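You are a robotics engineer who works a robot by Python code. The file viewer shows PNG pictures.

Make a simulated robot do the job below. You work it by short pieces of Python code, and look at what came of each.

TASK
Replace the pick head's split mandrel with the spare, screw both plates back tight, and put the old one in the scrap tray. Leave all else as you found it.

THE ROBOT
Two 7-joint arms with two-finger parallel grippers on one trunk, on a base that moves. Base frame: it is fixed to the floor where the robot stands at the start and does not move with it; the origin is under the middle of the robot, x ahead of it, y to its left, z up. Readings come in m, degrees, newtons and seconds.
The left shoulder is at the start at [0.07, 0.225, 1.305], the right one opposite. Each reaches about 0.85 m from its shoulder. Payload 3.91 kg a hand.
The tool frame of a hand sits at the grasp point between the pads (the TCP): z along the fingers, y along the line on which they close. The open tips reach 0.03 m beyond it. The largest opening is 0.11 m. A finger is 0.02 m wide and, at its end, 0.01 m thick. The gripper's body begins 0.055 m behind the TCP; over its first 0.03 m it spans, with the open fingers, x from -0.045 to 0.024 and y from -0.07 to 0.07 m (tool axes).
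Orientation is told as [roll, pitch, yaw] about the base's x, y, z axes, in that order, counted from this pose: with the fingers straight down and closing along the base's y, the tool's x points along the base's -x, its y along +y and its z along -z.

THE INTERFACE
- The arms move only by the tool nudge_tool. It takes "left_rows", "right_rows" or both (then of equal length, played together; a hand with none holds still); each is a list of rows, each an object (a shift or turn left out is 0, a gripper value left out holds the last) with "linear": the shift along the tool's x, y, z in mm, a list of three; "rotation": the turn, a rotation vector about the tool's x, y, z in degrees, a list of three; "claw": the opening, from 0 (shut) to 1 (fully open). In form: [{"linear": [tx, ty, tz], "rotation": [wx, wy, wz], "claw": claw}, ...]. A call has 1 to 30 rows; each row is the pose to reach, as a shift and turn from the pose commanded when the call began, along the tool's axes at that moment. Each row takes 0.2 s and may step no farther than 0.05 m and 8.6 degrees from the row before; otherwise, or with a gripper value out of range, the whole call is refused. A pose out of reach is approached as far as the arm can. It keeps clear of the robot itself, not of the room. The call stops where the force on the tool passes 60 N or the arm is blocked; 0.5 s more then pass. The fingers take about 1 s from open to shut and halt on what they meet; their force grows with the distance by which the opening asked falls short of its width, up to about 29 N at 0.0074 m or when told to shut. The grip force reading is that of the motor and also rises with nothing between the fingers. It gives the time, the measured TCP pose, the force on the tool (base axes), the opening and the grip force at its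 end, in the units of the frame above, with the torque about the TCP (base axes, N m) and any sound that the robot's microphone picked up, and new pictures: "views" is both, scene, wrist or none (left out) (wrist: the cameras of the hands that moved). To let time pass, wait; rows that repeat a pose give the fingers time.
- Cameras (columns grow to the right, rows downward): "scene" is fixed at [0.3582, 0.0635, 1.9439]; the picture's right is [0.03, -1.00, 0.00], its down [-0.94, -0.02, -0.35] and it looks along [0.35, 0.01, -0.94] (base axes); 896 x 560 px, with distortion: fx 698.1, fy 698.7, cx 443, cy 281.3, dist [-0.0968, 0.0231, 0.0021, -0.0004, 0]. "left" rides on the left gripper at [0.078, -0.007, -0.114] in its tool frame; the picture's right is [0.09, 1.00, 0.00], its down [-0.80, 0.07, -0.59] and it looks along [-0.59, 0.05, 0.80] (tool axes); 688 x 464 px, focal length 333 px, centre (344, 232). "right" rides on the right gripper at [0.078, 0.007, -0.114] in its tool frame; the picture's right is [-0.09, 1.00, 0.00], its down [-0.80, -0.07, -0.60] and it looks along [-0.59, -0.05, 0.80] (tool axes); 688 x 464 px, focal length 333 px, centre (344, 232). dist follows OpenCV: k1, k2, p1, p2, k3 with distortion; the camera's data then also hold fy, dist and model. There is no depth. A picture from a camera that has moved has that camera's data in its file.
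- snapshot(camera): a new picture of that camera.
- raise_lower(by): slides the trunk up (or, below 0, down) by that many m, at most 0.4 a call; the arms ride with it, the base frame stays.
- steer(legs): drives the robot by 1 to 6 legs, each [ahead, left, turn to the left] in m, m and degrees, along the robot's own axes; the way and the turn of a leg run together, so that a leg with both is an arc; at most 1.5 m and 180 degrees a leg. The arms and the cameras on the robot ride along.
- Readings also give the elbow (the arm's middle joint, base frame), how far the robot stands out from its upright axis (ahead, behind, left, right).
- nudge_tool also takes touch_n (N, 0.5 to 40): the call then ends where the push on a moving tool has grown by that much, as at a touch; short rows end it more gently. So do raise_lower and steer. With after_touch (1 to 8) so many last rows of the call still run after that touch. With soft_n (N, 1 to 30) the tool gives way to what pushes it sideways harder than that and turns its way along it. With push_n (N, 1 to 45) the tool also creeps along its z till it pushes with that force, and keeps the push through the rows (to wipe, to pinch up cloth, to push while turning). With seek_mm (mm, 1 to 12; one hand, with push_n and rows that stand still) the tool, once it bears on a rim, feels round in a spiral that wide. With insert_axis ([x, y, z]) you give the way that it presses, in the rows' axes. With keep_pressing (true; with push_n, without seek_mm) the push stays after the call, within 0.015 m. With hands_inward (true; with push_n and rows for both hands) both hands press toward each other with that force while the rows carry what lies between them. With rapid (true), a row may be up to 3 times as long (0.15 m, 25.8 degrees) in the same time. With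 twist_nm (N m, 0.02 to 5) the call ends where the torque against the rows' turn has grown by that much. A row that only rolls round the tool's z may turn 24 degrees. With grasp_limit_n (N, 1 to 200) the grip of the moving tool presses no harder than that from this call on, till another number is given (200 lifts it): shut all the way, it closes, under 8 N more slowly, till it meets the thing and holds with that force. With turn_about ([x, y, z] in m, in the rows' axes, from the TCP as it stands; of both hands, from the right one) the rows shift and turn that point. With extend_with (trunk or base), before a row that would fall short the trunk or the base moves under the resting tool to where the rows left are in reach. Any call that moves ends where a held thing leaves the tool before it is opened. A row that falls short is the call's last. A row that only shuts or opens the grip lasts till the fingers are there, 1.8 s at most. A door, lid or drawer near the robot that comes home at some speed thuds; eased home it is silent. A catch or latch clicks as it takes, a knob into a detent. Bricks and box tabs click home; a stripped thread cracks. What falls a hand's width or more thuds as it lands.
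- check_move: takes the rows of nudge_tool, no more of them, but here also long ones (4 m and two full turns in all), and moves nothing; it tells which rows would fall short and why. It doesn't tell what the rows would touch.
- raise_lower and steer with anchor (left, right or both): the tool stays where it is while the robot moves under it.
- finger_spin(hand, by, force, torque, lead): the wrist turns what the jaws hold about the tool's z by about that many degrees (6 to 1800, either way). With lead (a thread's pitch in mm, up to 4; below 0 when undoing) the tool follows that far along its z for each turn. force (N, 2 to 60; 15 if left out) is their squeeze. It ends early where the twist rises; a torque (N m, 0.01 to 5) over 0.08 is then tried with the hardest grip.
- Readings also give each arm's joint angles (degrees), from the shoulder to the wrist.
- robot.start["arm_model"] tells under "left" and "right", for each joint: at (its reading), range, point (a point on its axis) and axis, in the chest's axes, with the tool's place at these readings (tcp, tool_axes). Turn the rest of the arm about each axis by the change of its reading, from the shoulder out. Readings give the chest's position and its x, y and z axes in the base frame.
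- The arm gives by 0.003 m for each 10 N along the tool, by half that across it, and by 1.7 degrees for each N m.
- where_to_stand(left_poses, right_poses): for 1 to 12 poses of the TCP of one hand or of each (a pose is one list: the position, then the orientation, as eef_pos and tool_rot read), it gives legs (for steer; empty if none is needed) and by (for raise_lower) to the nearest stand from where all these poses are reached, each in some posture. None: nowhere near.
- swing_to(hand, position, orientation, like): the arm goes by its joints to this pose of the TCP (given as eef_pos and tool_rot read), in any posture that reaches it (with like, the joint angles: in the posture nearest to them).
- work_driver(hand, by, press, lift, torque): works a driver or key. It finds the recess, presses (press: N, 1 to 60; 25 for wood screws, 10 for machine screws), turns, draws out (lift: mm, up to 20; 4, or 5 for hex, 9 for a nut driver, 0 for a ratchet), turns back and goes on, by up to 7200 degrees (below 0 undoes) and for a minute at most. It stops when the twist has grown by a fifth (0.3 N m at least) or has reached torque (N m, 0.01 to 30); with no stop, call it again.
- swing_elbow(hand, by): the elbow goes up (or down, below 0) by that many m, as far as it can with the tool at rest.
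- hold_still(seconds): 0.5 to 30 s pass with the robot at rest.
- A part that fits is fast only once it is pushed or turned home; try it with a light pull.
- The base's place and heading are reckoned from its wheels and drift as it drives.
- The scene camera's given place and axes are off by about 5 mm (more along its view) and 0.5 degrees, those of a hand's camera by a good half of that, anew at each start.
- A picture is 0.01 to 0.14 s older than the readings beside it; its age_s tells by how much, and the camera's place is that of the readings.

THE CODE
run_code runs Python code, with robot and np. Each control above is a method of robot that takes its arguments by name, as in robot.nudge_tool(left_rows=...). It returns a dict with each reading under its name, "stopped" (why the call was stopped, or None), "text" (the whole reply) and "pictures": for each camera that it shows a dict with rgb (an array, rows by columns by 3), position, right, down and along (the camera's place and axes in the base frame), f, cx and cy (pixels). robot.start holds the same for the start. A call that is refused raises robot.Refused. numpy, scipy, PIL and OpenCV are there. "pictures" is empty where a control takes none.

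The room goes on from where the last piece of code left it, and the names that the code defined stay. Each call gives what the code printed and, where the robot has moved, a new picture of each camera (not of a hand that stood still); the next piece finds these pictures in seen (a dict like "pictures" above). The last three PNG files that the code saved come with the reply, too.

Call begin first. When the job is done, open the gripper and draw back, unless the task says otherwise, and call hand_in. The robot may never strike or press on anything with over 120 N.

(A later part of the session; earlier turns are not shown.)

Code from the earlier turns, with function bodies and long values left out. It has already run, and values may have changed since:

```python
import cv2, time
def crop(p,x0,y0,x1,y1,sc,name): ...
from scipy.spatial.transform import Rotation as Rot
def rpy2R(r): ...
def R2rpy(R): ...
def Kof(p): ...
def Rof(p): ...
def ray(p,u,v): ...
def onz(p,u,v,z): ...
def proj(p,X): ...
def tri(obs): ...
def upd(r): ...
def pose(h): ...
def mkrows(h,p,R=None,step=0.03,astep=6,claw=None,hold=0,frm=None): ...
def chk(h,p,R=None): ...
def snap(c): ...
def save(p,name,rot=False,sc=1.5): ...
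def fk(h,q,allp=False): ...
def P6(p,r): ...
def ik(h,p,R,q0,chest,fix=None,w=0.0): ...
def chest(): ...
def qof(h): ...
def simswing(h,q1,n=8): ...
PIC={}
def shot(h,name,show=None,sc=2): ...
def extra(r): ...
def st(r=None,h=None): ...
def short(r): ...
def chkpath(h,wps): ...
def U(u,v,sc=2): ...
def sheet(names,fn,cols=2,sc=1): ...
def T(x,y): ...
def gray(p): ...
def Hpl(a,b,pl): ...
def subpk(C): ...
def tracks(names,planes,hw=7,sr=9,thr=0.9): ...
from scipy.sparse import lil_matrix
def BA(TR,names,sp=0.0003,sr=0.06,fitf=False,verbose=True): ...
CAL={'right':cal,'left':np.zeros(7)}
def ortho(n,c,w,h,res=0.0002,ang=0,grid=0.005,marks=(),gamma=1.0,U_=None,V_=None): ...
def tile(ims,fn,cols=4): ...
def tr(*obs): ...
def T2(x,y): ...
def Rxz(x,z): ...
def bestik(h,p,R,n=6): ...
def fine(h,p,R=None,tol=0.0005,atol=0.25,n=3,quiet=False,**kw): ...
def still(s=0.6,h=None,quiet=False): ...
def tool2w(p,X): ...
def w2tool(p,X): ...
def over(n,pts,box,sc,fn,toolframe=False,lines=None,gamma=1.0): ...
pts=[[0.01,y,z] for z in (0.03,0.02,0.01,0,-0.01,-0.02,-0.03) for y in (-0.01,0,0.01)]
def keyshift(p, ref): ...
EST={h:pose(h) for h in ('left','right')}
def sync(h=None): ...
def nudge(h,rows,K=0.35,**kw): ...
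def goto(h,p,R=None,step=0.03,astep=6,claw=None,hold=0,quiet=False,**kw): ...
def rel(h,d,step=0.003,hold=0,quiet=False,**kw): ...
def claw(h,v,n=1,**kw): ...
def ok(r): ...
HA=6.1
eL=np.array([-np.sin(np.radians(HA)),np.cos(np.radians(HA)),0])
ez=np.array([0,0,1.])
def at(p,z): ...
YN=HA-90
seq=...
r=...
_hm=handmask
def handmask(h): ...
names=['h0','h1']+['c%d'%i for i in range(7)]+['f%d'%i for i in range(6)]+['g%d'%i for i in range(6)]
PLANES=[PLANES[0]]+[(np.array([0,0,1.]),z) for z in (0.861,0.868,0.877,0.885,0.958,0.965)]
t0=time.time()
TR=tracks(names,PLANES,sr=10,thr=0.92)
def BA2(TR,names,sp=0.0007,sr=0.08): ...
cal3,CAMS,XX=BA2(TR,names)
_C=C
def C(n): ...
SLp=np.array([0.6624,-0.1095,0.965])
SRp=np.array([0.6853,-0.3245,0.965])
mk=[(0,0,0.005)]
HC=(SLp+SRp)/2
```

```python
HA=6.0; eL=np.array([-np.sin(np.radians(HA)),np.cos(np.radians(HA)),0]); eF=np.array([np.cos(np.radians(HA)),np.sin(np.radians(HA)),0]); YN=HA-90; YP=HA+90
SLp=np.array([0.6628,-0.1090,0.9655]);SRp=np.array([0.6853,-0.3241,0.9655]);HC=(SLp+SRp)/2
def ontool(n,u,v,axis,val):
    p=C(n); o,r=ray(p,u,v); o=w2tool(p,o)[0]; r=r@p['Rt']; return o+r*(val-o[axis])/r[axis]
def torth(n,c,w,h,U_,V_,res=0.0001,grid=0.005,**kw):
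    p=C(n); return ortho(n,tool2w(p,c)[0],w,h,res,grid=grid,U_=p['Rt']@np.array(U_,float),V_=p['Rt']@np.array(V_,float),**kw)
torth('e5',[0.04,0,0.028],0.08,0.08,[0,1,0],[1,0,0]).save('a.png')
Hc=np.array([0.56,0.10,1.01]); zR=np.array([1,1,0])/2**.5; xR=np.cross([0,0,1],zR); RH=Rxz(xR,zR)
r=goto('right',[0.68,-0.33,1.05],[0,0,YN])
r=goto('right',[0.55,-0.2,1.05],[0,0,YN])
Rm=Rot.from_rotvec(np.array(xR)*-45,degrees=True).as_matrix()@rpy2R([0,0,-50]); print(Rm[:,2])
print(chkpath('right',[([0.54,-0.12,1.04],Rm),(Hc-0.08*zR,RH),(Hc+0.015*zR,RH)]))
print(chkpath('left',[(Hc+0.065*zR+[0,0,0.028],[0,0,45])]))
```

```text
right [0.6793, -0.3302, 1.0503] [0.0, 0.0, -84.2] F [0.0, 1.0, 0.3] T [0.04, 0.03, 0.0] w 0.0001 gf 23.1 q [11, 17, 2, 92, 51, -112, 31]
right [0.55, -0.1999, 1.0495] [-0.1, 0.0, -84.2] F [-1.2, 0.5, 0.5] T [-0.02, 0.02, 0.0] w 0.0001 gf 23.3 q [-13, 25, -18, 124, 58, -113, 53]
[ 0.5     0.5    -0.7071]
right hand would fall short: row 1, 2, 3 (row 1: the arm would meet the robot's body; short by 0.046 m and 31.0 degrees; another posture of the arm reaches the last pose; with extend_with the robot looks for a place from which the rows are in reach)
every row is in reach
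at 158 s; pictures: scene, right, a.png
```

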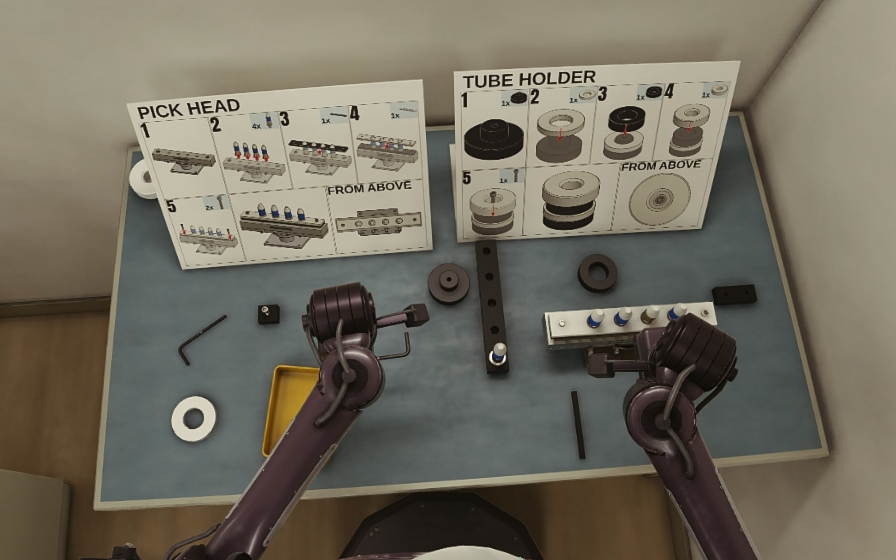

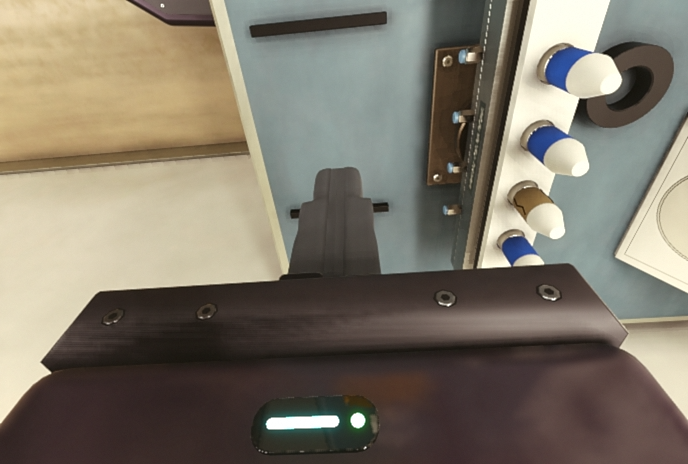

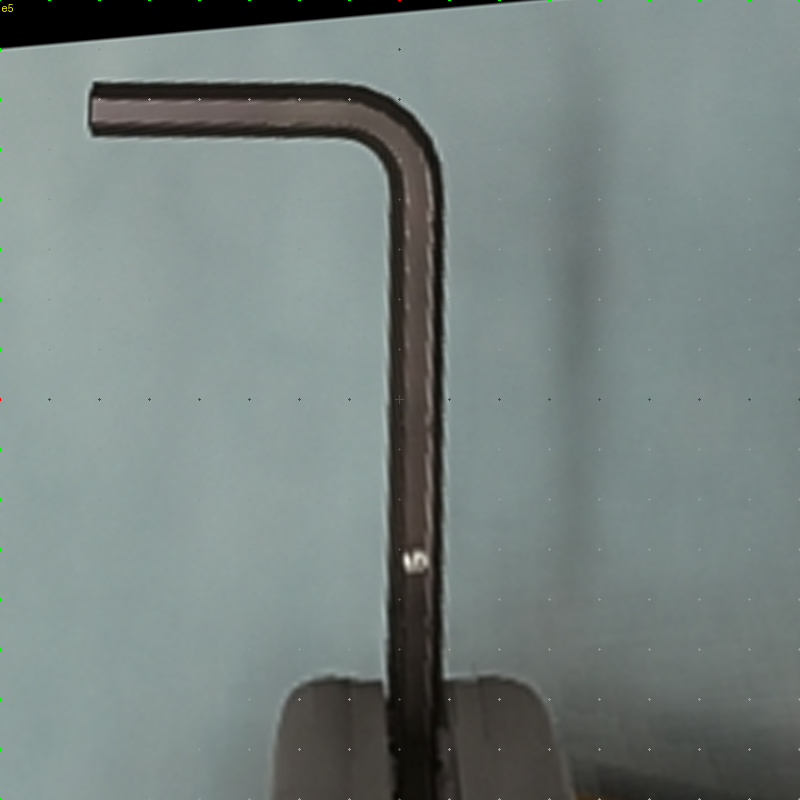

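```python
KCL=np.array([0.069,0.001,0.028])
def Rlevel(yaw,down):
    z=np.array([np.cos(np.radians(yaw))*np.cos(np.radians(down)),np.sin(np.radians(yaw))*np.cos(np.radians(down)),-np.sin(np.radians(down))])
    return Rxz([-np.sin(np.radians(yaw)),np.cos(np.radians(yaw)),0],z)
print(chkpath('right',[([0.58,-0.18,1.06],Rlevel(0,60)),([0.60,-0.12,1.07],Rlevel(10,30)),([0.56,-0.03,1.05],Rlevel(30,10)),(Hc-0.08*zR,RH),(Hc+0.015*zR,RH)]))
q,e,el=ik('right',Hc-0.08*zR,RH,[-20,30,-40,100,0,20,100],chest()); print(q,e,el); simswing('right',q,6)
```

```text
every row is in reach
[-28.4157  30.9737 -41.6376 101.5492   5.8738  29.1558  94.3414] 4.9572459472504375e-05 [ 0.1649 -0.3156  1.2038]
0.0 el [ 0.24 -0.3   1.17] wr [ 0.54 -0.2   1.24] tcp [ 0.55 -0.2   1.05]
0.17 el [ 0.22 -0.3   1.18] wr [ 0.54 -0.18  1.2 ] tcp [ 0.58 -0.22  1.02]
0.33 el [ 0.21 -0.3   1.18] wr [ 0.52 -0.16  1.16] tcp [ 0.62 -0.21  1.  ]
0.5 el [ 0.2  -0.31  1.19] wr [ 0.5  -0.14  1.12] tcp [ 0.64 -0.16  0.99]
0.67 el [ 0.19 -0.31  1.19] wr [ 0.46 -0.12  1.08] tcp [ 0.63 -0.08  0.98]
0.83 el [ 0.18 -0.31  1.2 ] wr [ 0.42 -0.1   1.04] tcp [ 0.58 -0.01  0.99]
1.0 el [ 0.16 -0.32  1.2 ] wr [ 0.37 -0.09  1.01] tcp [0.5  0.04 1.01]
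at 158 s; pictures: scene
```

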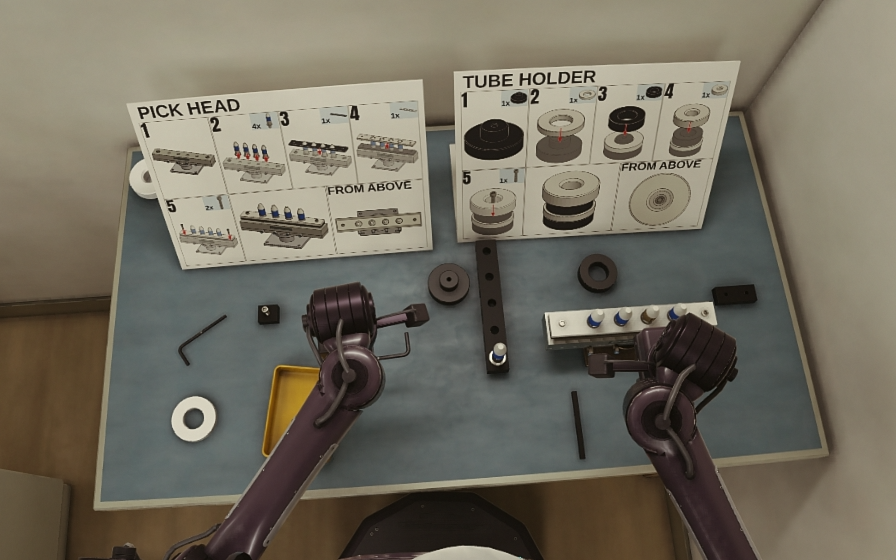

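```python
RL=rpy2R([0,0,45]); PLh=Hc-RL@KCL
r=goto('left',PLh,RL,step=0.015,astep=5)
for p,R in [([0.58,-0.18,1.06],Rlevel(0,60)),([0.59,-0.12,1.07],Rlevel(10,30)),([0.55,-0.03,1.05],Rlevel(30,10)),(Hc-0.07*zR,RH)]:
    r=goto('right',p,R,claw=0.25)
    if not ok(r): break
print(r['right_elbow'],r['stands out'])
still(0.5); shot('right','k0'); shot('left','k1')
```

```text
left [0.6098, 0.1489, 1.0374] [0.2, 0.2, 45.2] F [0.8, 0.0, -0.5] T [0.02, 0.01, -0.02] w 0.0045 gf 29.0 q [1, 8, -30, 110, 24, -108, 53]
right [0.5808, -0.1805, 1.0595] [30.2, -0.2, -89.8] F [-0.3, -0.2, -0.4] T [0.04, 0.0, 0.02] w 0.028 gf 0.1 q [-34, -8, 2, 134, 7, -69, 75]
right [0.5913, -0.118, 1.069] [60.0, -0.4, -80.0] F [-0.5, -0.5, 0.7] T [0.02, -0.01, 0.0] w 0.028 gf 0.1 q [-48, -4, -1, 131, -9, -24, 84]
right [0.5507, -0.0311, 1.05] [79.9, 0.2, -60.4] F [-0.4, -0.8, 0.3] T [0.0, -0.01, 0.02] w 0.028 gf 0.0 q [-48, 5, -6, 118, -22, 9, 81]
right [0.5091, 0.0506, 1.0091] [90.1, -0.3, -44.9] F [-0.9, -0.2, 0.6] T [-0.01, 0.0, -0.02] w 0.028 gf 0.1 q [-39, 9, -15, 100, -31, 25, 73]
[0.1075, -0.2167, 1.1979] [0.459, 0.265, 0.319, 0.33]
left [0.6103, 0.1497, 1.0372] [0.2, 0.2, 45.3] F [0.7, 0.1, -0.4] T [0.01, 0.02, 0.03] w 0.0045 gf 29.1 q [1, 7, -30, 109, 24, -108, 53]
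right [0.5095, 0.0503, 1.009] [90.0, -0.2, -44.9] F [0.0, 0.1, 0.7] T [-0.02, 0.01, 0.0] w 0.028 gf 0.1 q [-39, 9, -15, 100, -31, 25, 73]
at 169 s; pictures: scene, right, left
```

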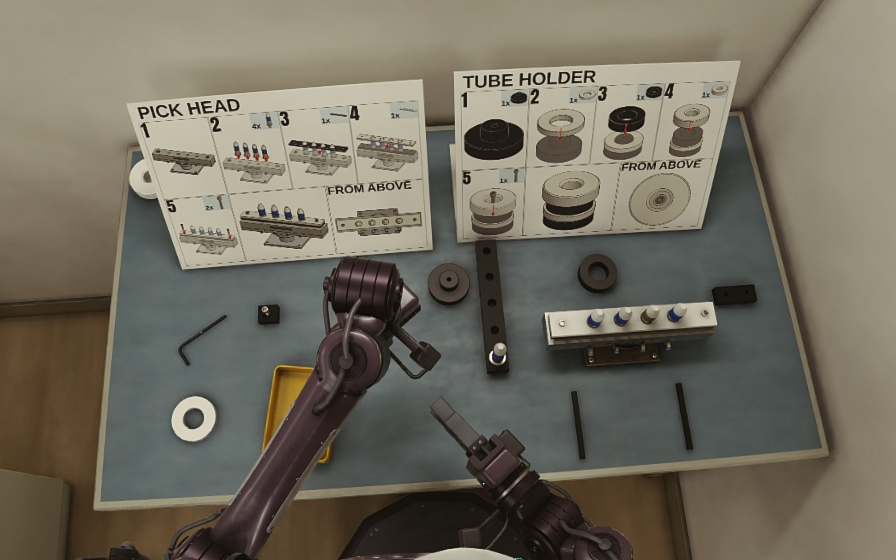

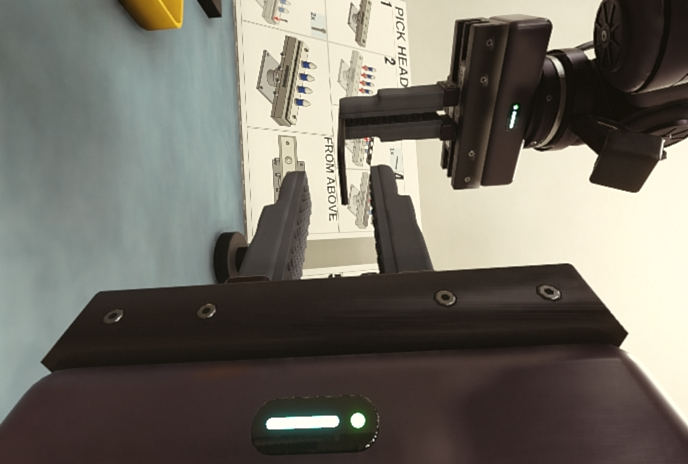

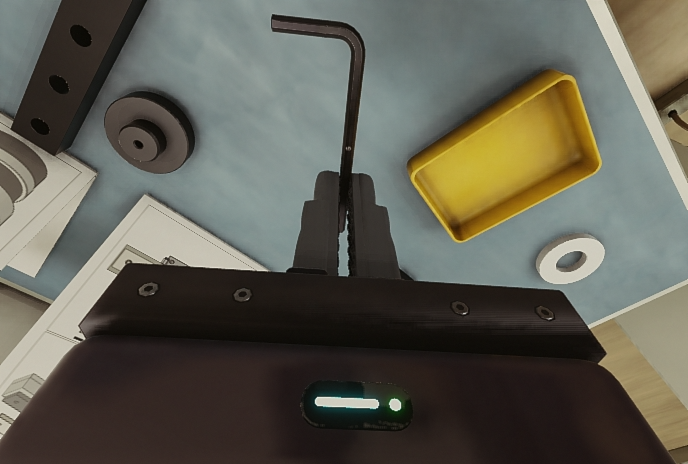

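```python
r=goto('right',Hc-0.005*zR,RH,step=0.01,touch_n=4)
still(0.5,quiet=True); shot('right','k2'); shot('left','k3')
a=torth('k3',[0.05,0,0.028],0.07,0.07,[0,1,0],[1,0,0])
b=over('k2',[[0,0,z] for z in np.arange(-0.02,0.11,0.01)],(280,80,420,280),3.5,None,True,gamma=0.7)
tile([a,b],'a.png')
```

```text
right [0.5569, 0.0978, 1.0109] [90.0, -0.3, -44.9] F [-0.6, -0.8, 0.5] T [-0.03, 0.0, 0.01] w 0.028 gf 0.0 q [-30, 4, -19, 95, -29, 20, 72]
at 173 s; pictures: scene, right, a.png
```

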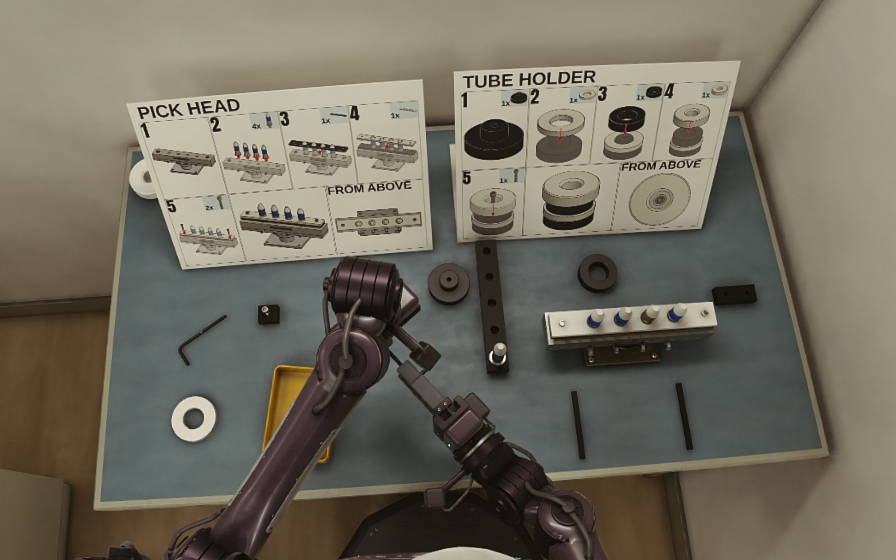

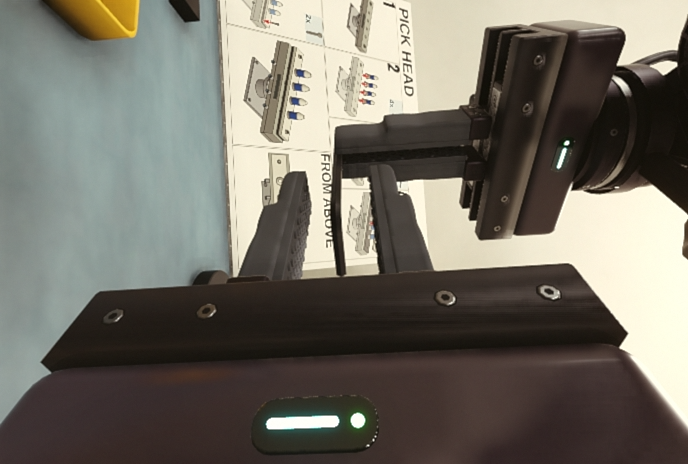

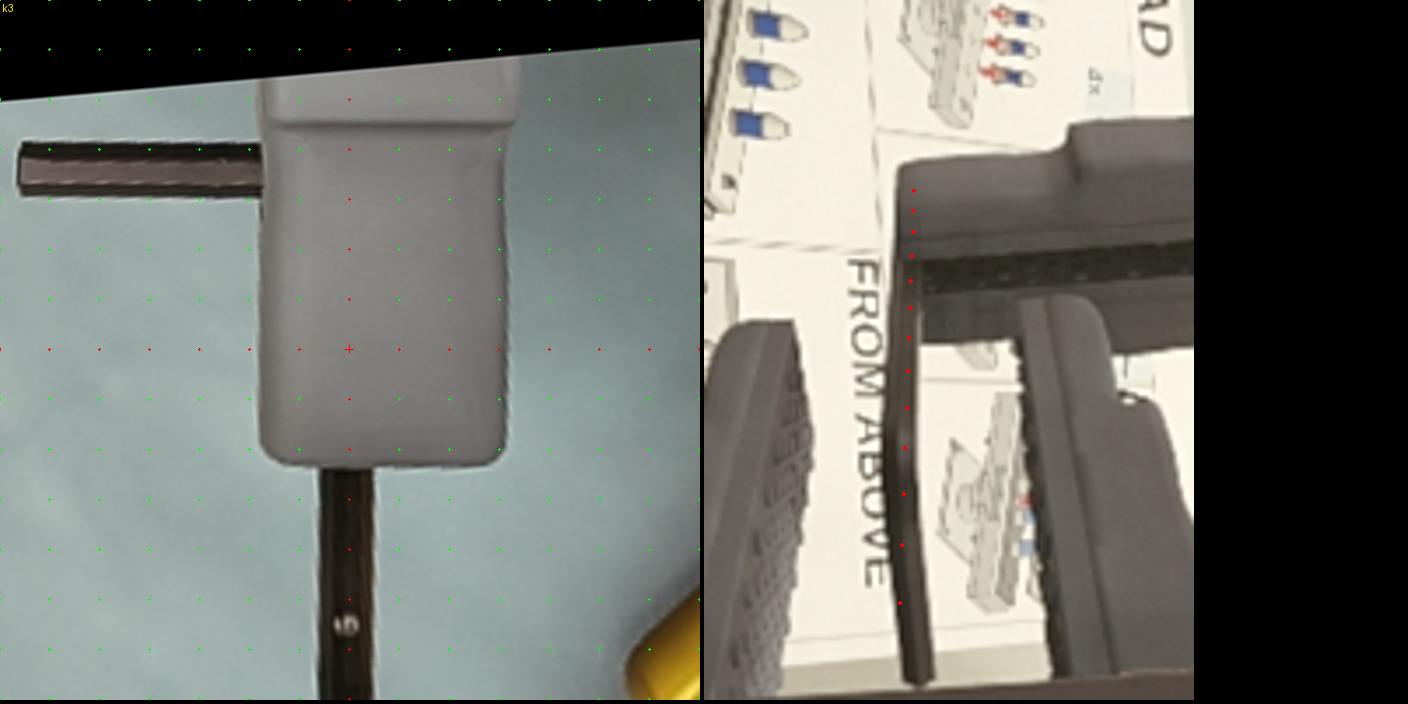

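```python
MOUNT={}
for h in ('left','right'):
    ps=[p for p in PIC.values() if p['hand']==h]
    t=np.array([(np.array(p['position'])-p['tcp'])@p['Rt'] for p in ps]); Rs=Rot.from_matrix([p['Rt'].T@Rof(p) for p in ps])
    MOUNT[h]=(np.median(t,0),Rs.mean().as_matrix()); print(h,np.median(t,0)*1000,np.std(t,0)*1000,np.round(np.abs(t-np.median(t,0)).max(1)*1000,1),np.degrees((Rs*Rs.mean().inv()).magnitude()).round(2))
def fixtool(p):
    t,Rm=MOUNT[p['hand']]; p['Rt']=Rof(p)@Rm.T; p['tcp']=np.array(p['position'])-p['Rt']@t
for p in PIC.values(): fixtool(p)
def shot(h,name,show=None,sc=2):
    r=robot.snapshot(camera=h); p=dict(r['pictures'][h]); p['hand']=h; PIC[name]=p
    if h!='scene': fixtool(p)
    if show: save(p,show,h!='scene',sc)
    return p
a=torth('k3',[0.05,0,0.028],0.07,0.07,[0,1,0],[1,0,0]); a2=torth('e5',[0.05,0,0.028],0.07,0.07,[0,1,0],[1,0,0])
tile([a,a2],'a.png')
```

```text
left [  78.1956   -6.9952 -113.8503] [0.666  0.8765 0.5943] [0.7 0.2 0.3 1.3 0.5 1.2 1.2 0.5 1.1 1.3 1.1 1.2 0.3 2.  1.5 1.1 0.8 1.5
 0.4 0.5] [0.04 0.12 0.06 0.11 0.12 0.16 0.22 0.08 0.17 0.11 0.12 0.09 0.17 0.13
 0.16 0.13 0.19 0.09 0.16 0.18]
right [  78.283     7.1206 -113.9301] [0.5998 0.8795 0.7928] [1.2 0.6 1.  0.2 1.3 1.2 0.8 0.7 0.7 0.8 2.  1.1 0.7 1.1 1.3 0.7 1.7 1.3
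 1.3 0.8 1.5 0.3 1.5] [0.1  0.1  0.14 0.1  0.11 0.08 0.08 0.11 0.04 0.15 0.12 0.11 0.09 0.09
 0.11 0.16 0.1  0.18 0.08 0.08 0.14 0.03 0.03]
at 173 s; pictures: a.png
```

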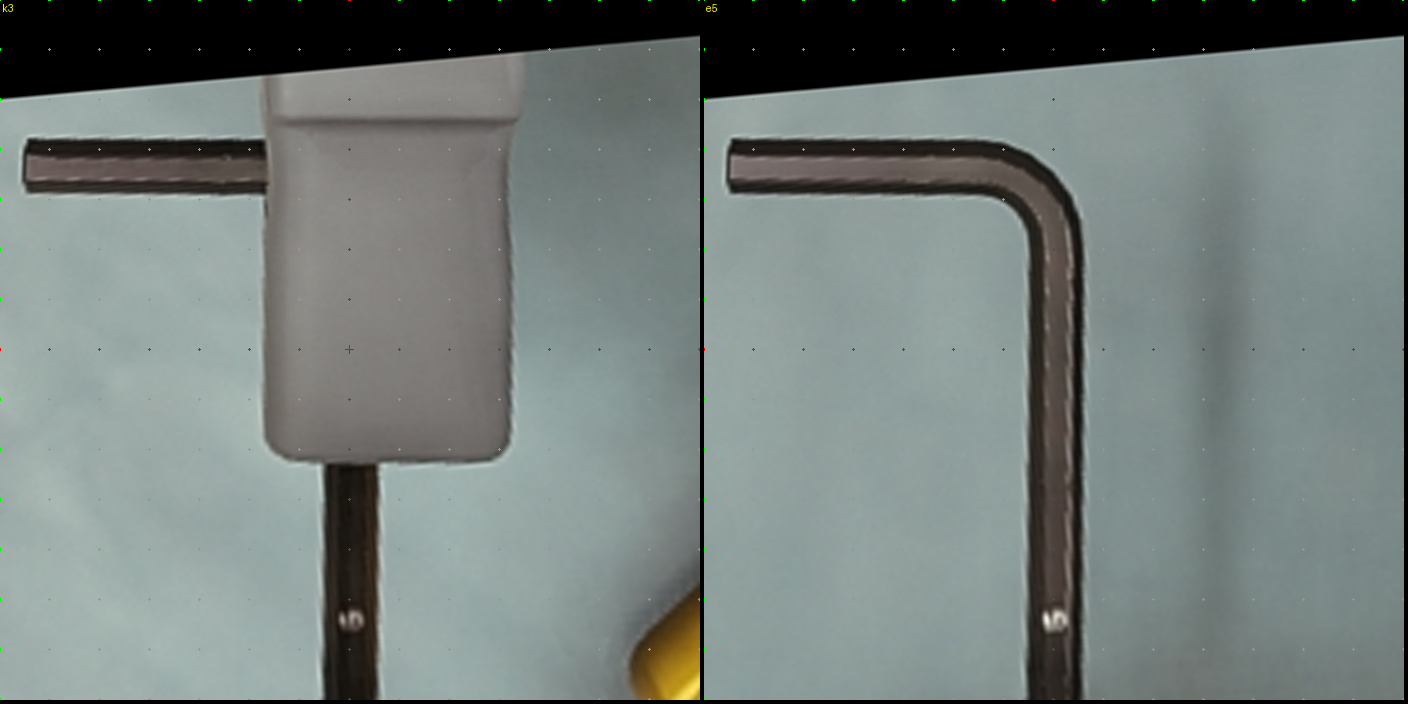

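```python
r=rel('right',-0.0023*xR+0.025*zR,step=0.005,touch_n=4)
r=claw('right',0.11)
still(0.5,quiet=True); shot('right','k4'); shot('left','k5')
a=torth('k5',[0.045,0,0.028],0.07,0.08,[0,1,0],[1,0,0])
b=over('k4',[[0,0,z] for z in np.arange(-0.02,0.11,0.01)],(280,80,420,280),4,None,True,gamma=0.7)
tile([a,b],'a.png')
over('g0',pts,(280,150,410,290),7,'b.png',True,gamma=0.7)
```

```text
right [0.576, 0.1136, 1.0097] [90.0, -0.3, -44.9] F [0.0, 0.5, 0.1] T [0.06, 0.0, 0.0] w 0.028 gf 0.0 q [-27, 1, -20, 92, -28, 18, 72]
right [0.5755, 0.1134, 1.0097] [90.0, -0.2, -44.9] F [0.7, 0.8, 0.5] T [0.0, 0.0, 0.02] w 0.0122 gf 0.1 q [-27, 1, -20, 92, -28, 18, 72]
at 176 s; pictures: scene, right, a.png, b.png
```

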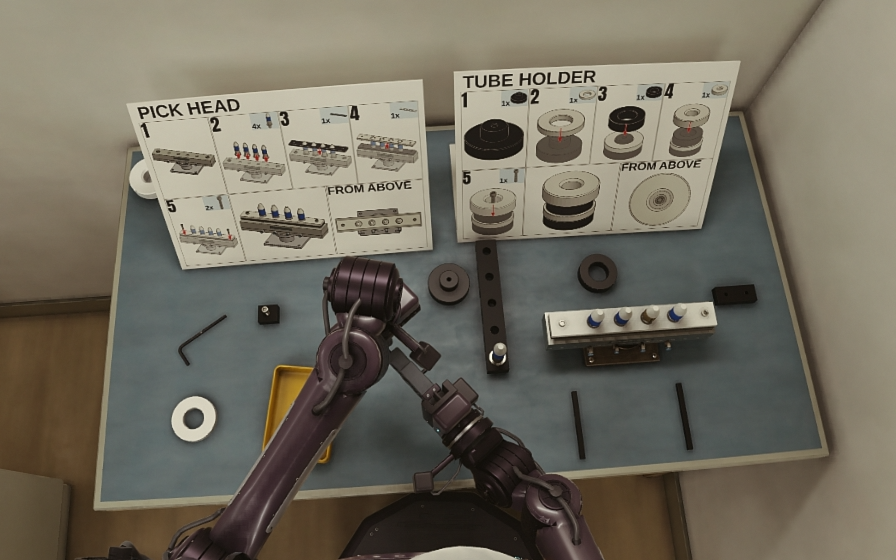

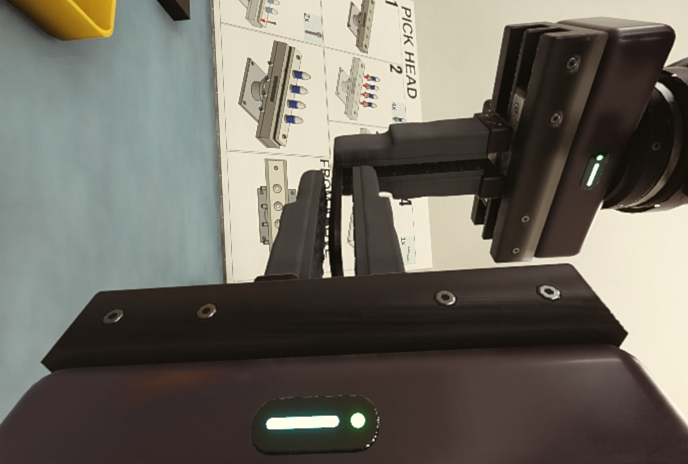

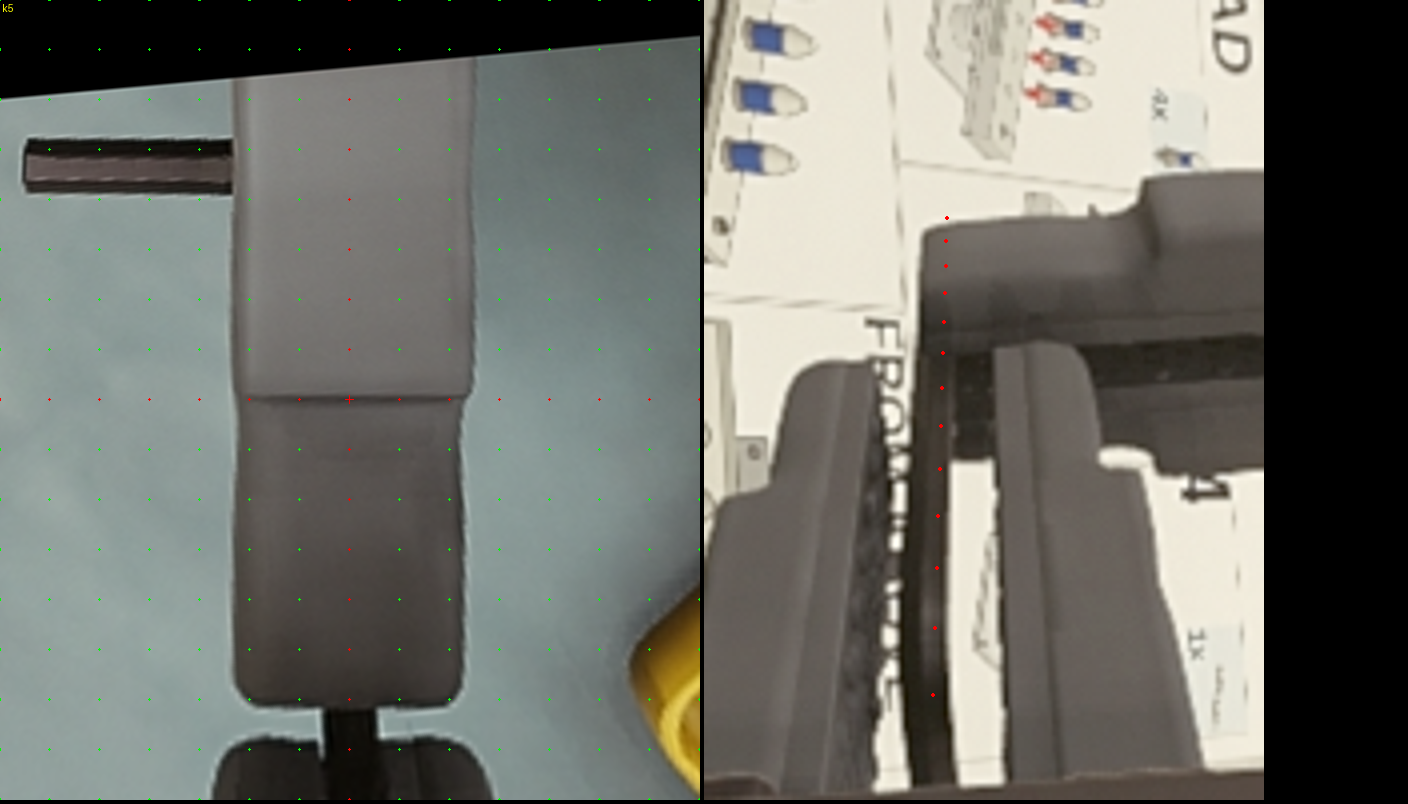

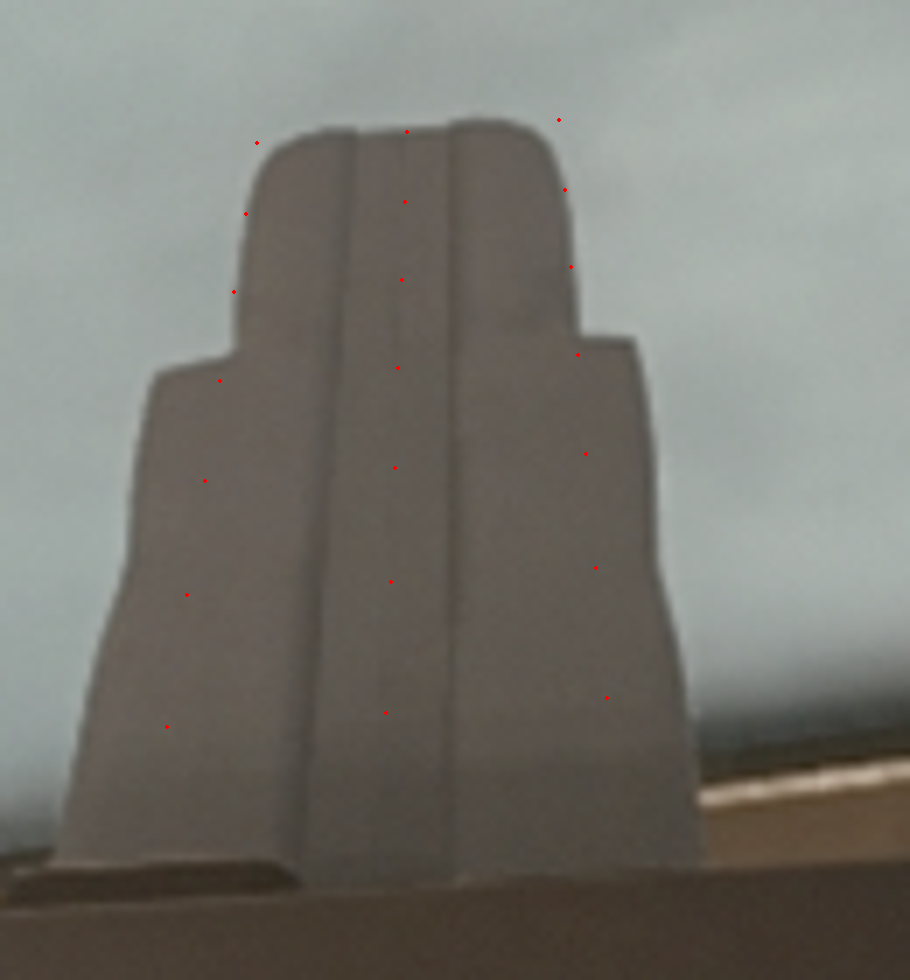

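```python
rel('right',[0,0,-0.0007])
r=claw('right',0.0,2); st(r,'left')
HAND_R=EST['right']; HAND_L=EST['left']
shot('left','k6')
r=claw('left',0.2); st(r,'right')
r=rel('left',[0,0,0.015]); shot('left','k7'); shot('right','k8')
a=torth('k6',[0.045,0,0.028],0.07,0.08,[0,1,0],[1,0,0]); a2=torth('k7',[0.025,0,0.043],0.07,0.12,[0,1,0],[1,0,0])
tile([a,a2],'a.png')
```

```text
right [0.5754, 0.1129, 1.0087] [90.0, -0.2, -44.9] F [0.2, -0.4, 0.4] T [-0.01, -0.02, -0.03] w 0.0122 gf 0.0 q [-27, 1, -20, 92, -28, 18, 72]
right [0.5749, 0.1131, 1.0089] [90.0, -0.2, -44.9] F [-1.1, 0.7, 0.9] T [0.02, -0.01, -0.01] w 0.0042 gf 29.0 q [-27, 1, -20, 92, -28, 18, 72]
left [0.6104, 0.15, 1.0373] [0.2, 0.2, 45.3] F [0.6, 0.3, -0.2] T [0.02, 0.02, -0.01] w 0.0045 gf 28.9 q [1, 8, -30, 109, 24, -108, 53]
left [0.6105, 0.1493, 1.037] [0.2, 0.3, 45.3] F [0.1, 0.4, -0.1] T [0.0, -0.02, 0.05] w 0.0215 gf 0.2 q [1, 7, -30, 109, 24, -108, 53]
right [0.5751, 0.1131, 1.0088] [90.0, -0.2, -44.9] F [0.5, -0.4, 0.2] T [0.02, 0.01, -0.01] w 0.0042 gf 29.1 q [-27, 1, -20, 92, -28, 18, 72]
left [0.6101, 0.1479, 1.0521] [0.1, 0.2, 45.3] F [0.6, 0.3, -0.5] T [0.0, -0.01, -0.01] w 0.0215 gf 0.1 q [2, 8, -31, 111, 23, -111, 54]
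at 180 s; pictures: scene, right, left, a.png
```

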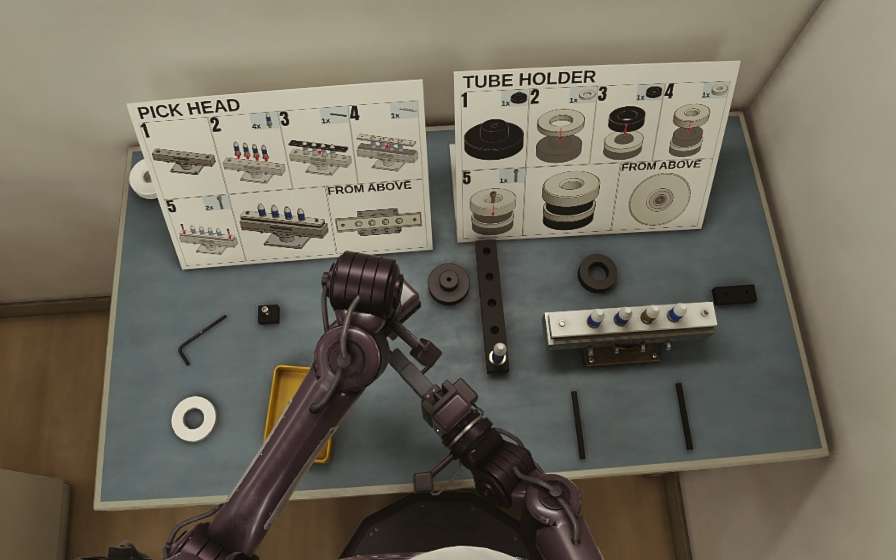

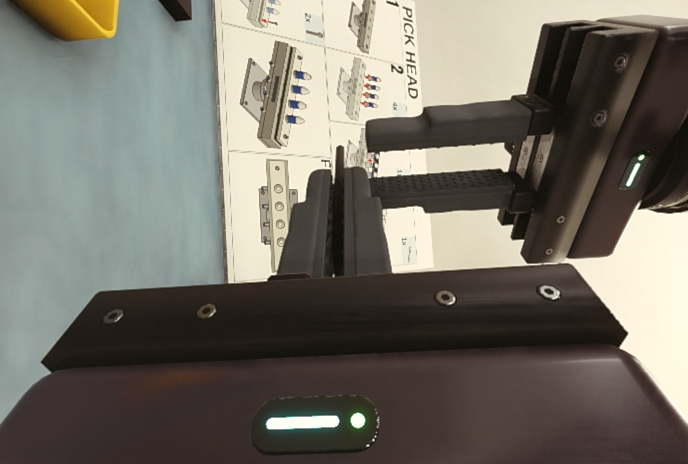

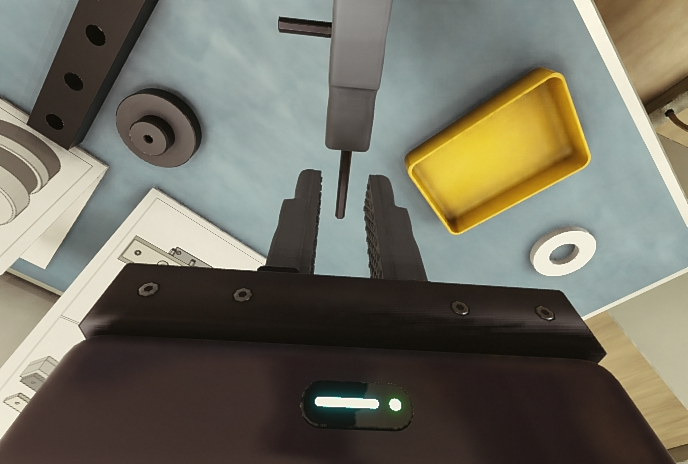

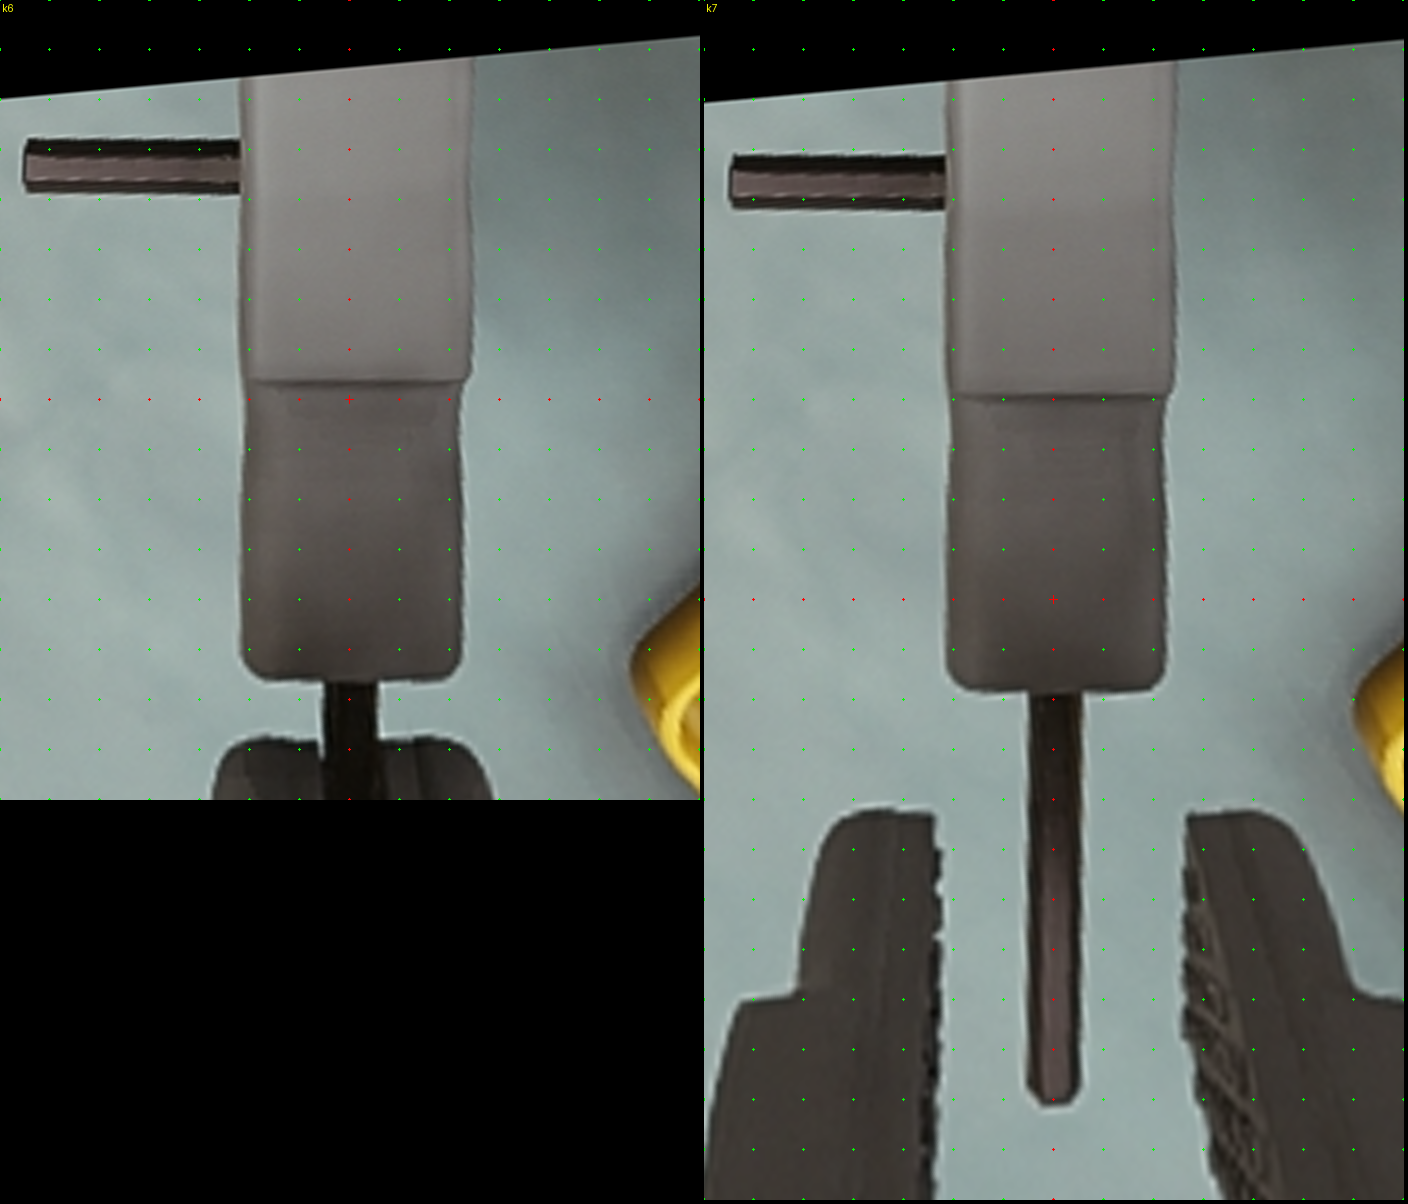

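```python
print('tip',ontool('k8',340,146.5,2,0.0745))
over('k8',[[0,0,z] for z in np.arange(0.03,0.0751,0.0075)],(315,130,365,190),12,'a.png',True,gamma=0.7)
r=goto('left',[0.62,0.24,1.05],[0,0,50]); r=goto('left',[0.60,0.32,1.04],[0,0,60])
for p,R in [(Hc-0.07*zR,RH),([0.53,-0.03,1.05],Rlevel(30,10)),([0.55,-0.10,1.07],Rlevel(10,30)),([0.56,-0.13,1.06],Rlevel(0,60)),([0.59,-0.12,1.055],rpy2R([0,0,-100]))]:
    r=goto('right',p,R)
    if not ok(r): break
print(chkpath('right',[(at(SLp,1.05),[0,0,-114]),(at(SLp,1.04),[0,0,-174]),(at(SLp,1.04),[0,0,-190]),(at(SLp,1.04),[0,0,-114]),(at(SLp,1.04),[0,0,-84]),(at(SLp,1.04),[0,0,-70]),(at(SLp,1.04),[0,0,-54])]))
```

```text
tip [0.0019 0.0003 0.0745]
left [0.6204, 0.239, 1.0505] [0.2, 0.1, 49.6] F [0.2, 0.1, -0.3] T [0.0, 0.03, -0.01] w 0.0215 gf 0.1 q [-2, 9, -16, 113, 24, -110, 43]
left [0.599, 0.3207, 1.0404] [-0.3, 0.2, 59.8] F [-1.0, 0.3, -0.4] T [-0.01, 0.02, 0.02] w 0.0215 gf 0.1 q [-8, 9, -3, 116, 28, -108, 38]
right [0.51, 0.0496, 1.01] [90.3, 0.2, -45.0] F [-0.3, 1.3, -0.4] T [-0.04, -0.01, 0.02] w 0.0042 gf 29.2 q [-39, 9, -15, 100, -31, 25, 73]
right [0.5301, -0.0301, 1.0497] [79.9, 0.1, -59.8] F [0.8, 0.1, -0.6] T [-0.02, -0.04, -0.06] w 0.0042 gf 28.7 q [-52, 5, -6, 119, -22, 11, 80]
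right [0.5489, -0.0985, 1.069] [59.6, -0.2, -79.8] F [-0.4, -0.5, -0.4] T [0.0, -0.02, 0.02] w 0.0042 gf 28.9 q [-57, -7, -5, 134, -7, -19, 79]
right [0.5596, -0.1302, 1.0582] [29.7, 0.1, -90.1] F [-0.1, 0.5, -1.0] T [0.03, -0.01, 0.0] w 0.0042 gf 29.7 q [-33, 8, -22, 135, 45, -67, 65]
right [0.5897, -0.121, 1.0566] [-0.1, 0.2, -100.1] F [0.6, 0.8, 0.0] T [0.0, 0.03, -0.03] w 0.0042 gf 28.9 q [2, 23, -34, 117, 55, -115, 84]
every row is in reach
at 190 s; pictures: scene, right, left, a.png
```

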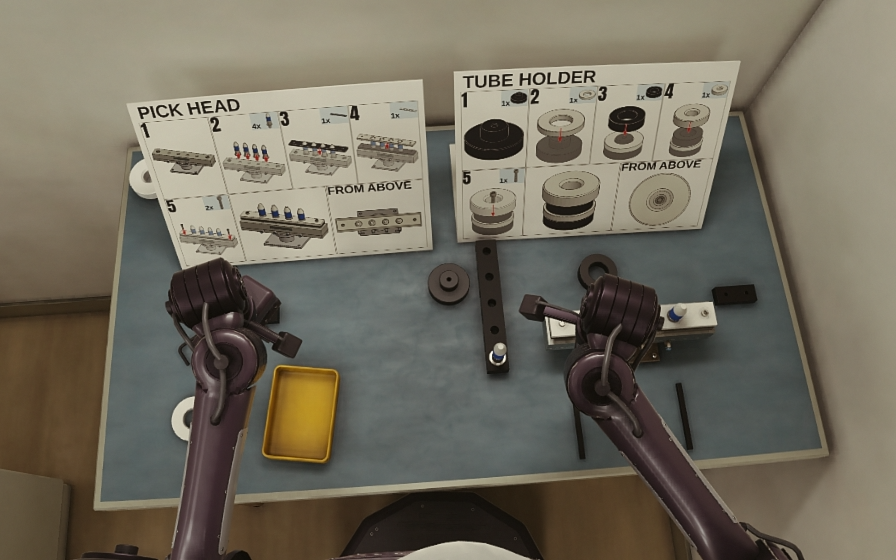

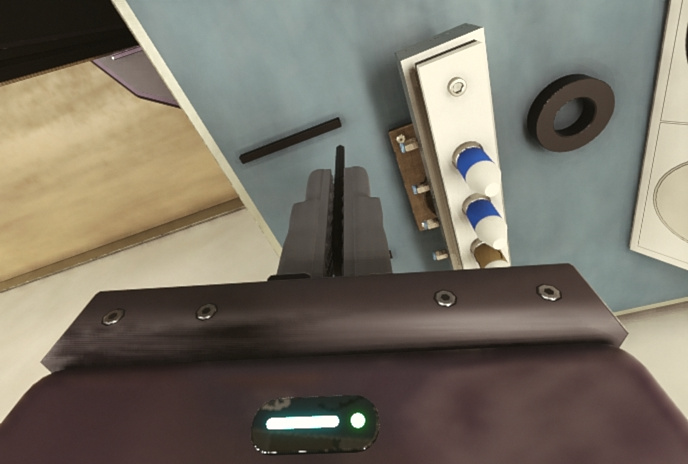

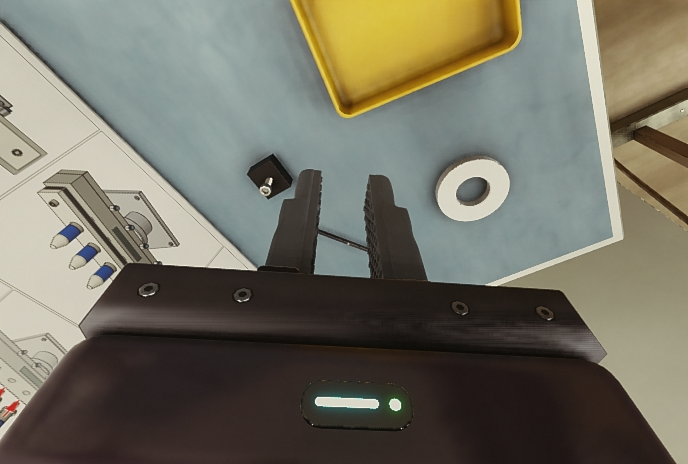

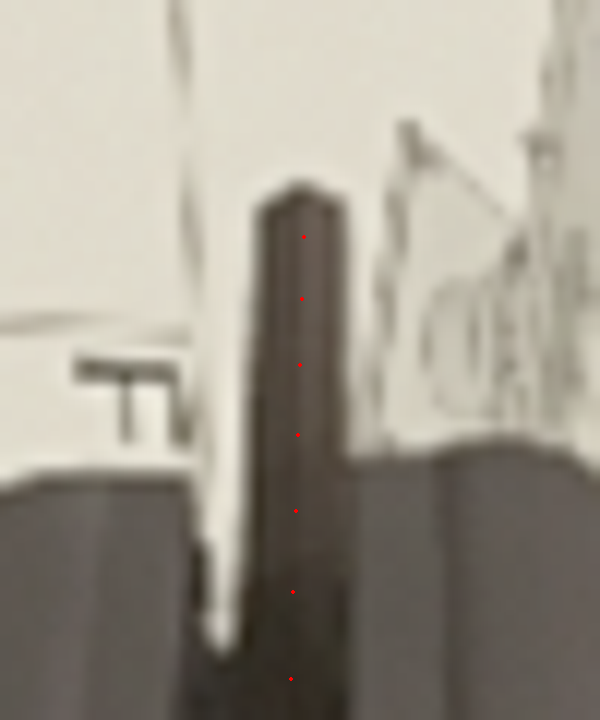

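```python
TIP=np.array([0.0003,-0.0001,0.0745])
def keyat(S,dz,yaw):
    R=rpy2R([0,0,yaw]); return S+[0,0,dz]-R@TIP,R
goto('right',*keyat(SLp+0.01*eL,0.015,-130),step=0.015)
goto('right',*keyat(SLp,0.008,-174),step=0.005)
goto('right',*keyat(SLp,0.005,-174),step=0.005,hold=1)
def keyview(n,S,fn='a.png',dz=0.005):
    still(0.5,quiet=True); p=shot('right',n)
    a=torth(n,TIP+[0,0,dz],0.03,0.03,[0,1,0],[1,0,0],res=0.00005,marks=[(0,0,0.005)])
    a.save(fn); print('screw in tool by cam pose',(w2tool(p,S)[0]-TIP)*1000,'by est',((S-EST['right'][0])@EST['right'][1]-TIP)*1000)
keyview('m0',SLp)
```

```text
right [0.6609, -0.099, 1.0555] [0.1, 0.1, -129.7] F [-0.6, -0.2, -0.4] T [0.01, 0.01, -0.02] w 0.0042 gf 28.5 q [14, 15, -34, 102, 54, -115, 110]
right [0.6641, -0.1082, 1.0478] [-0.1, 0.1, -174.3] F [-0.1, 0.4, 0.2] T [0.01, -0.02, 0.03] w 0.0042 gf 29.0 q [16, 17, -36, 100, 62, -116, 148]
right [0.6635, -0.1081, 1.046] [0.0, 0.1, -174.2] F [0.0, -0.2, -0.3] T [-0.01, 0.01, 0.0] w 0.0042 gf 28.5 q [15, 17, -36, 99, 63, -115, 147]
screw in tool by cam pose [-2.0353  0.5864  5.8728] by est [-0.4301  0.3227  5.3499]
at 195 s; pictures: scene, right, a.png
```

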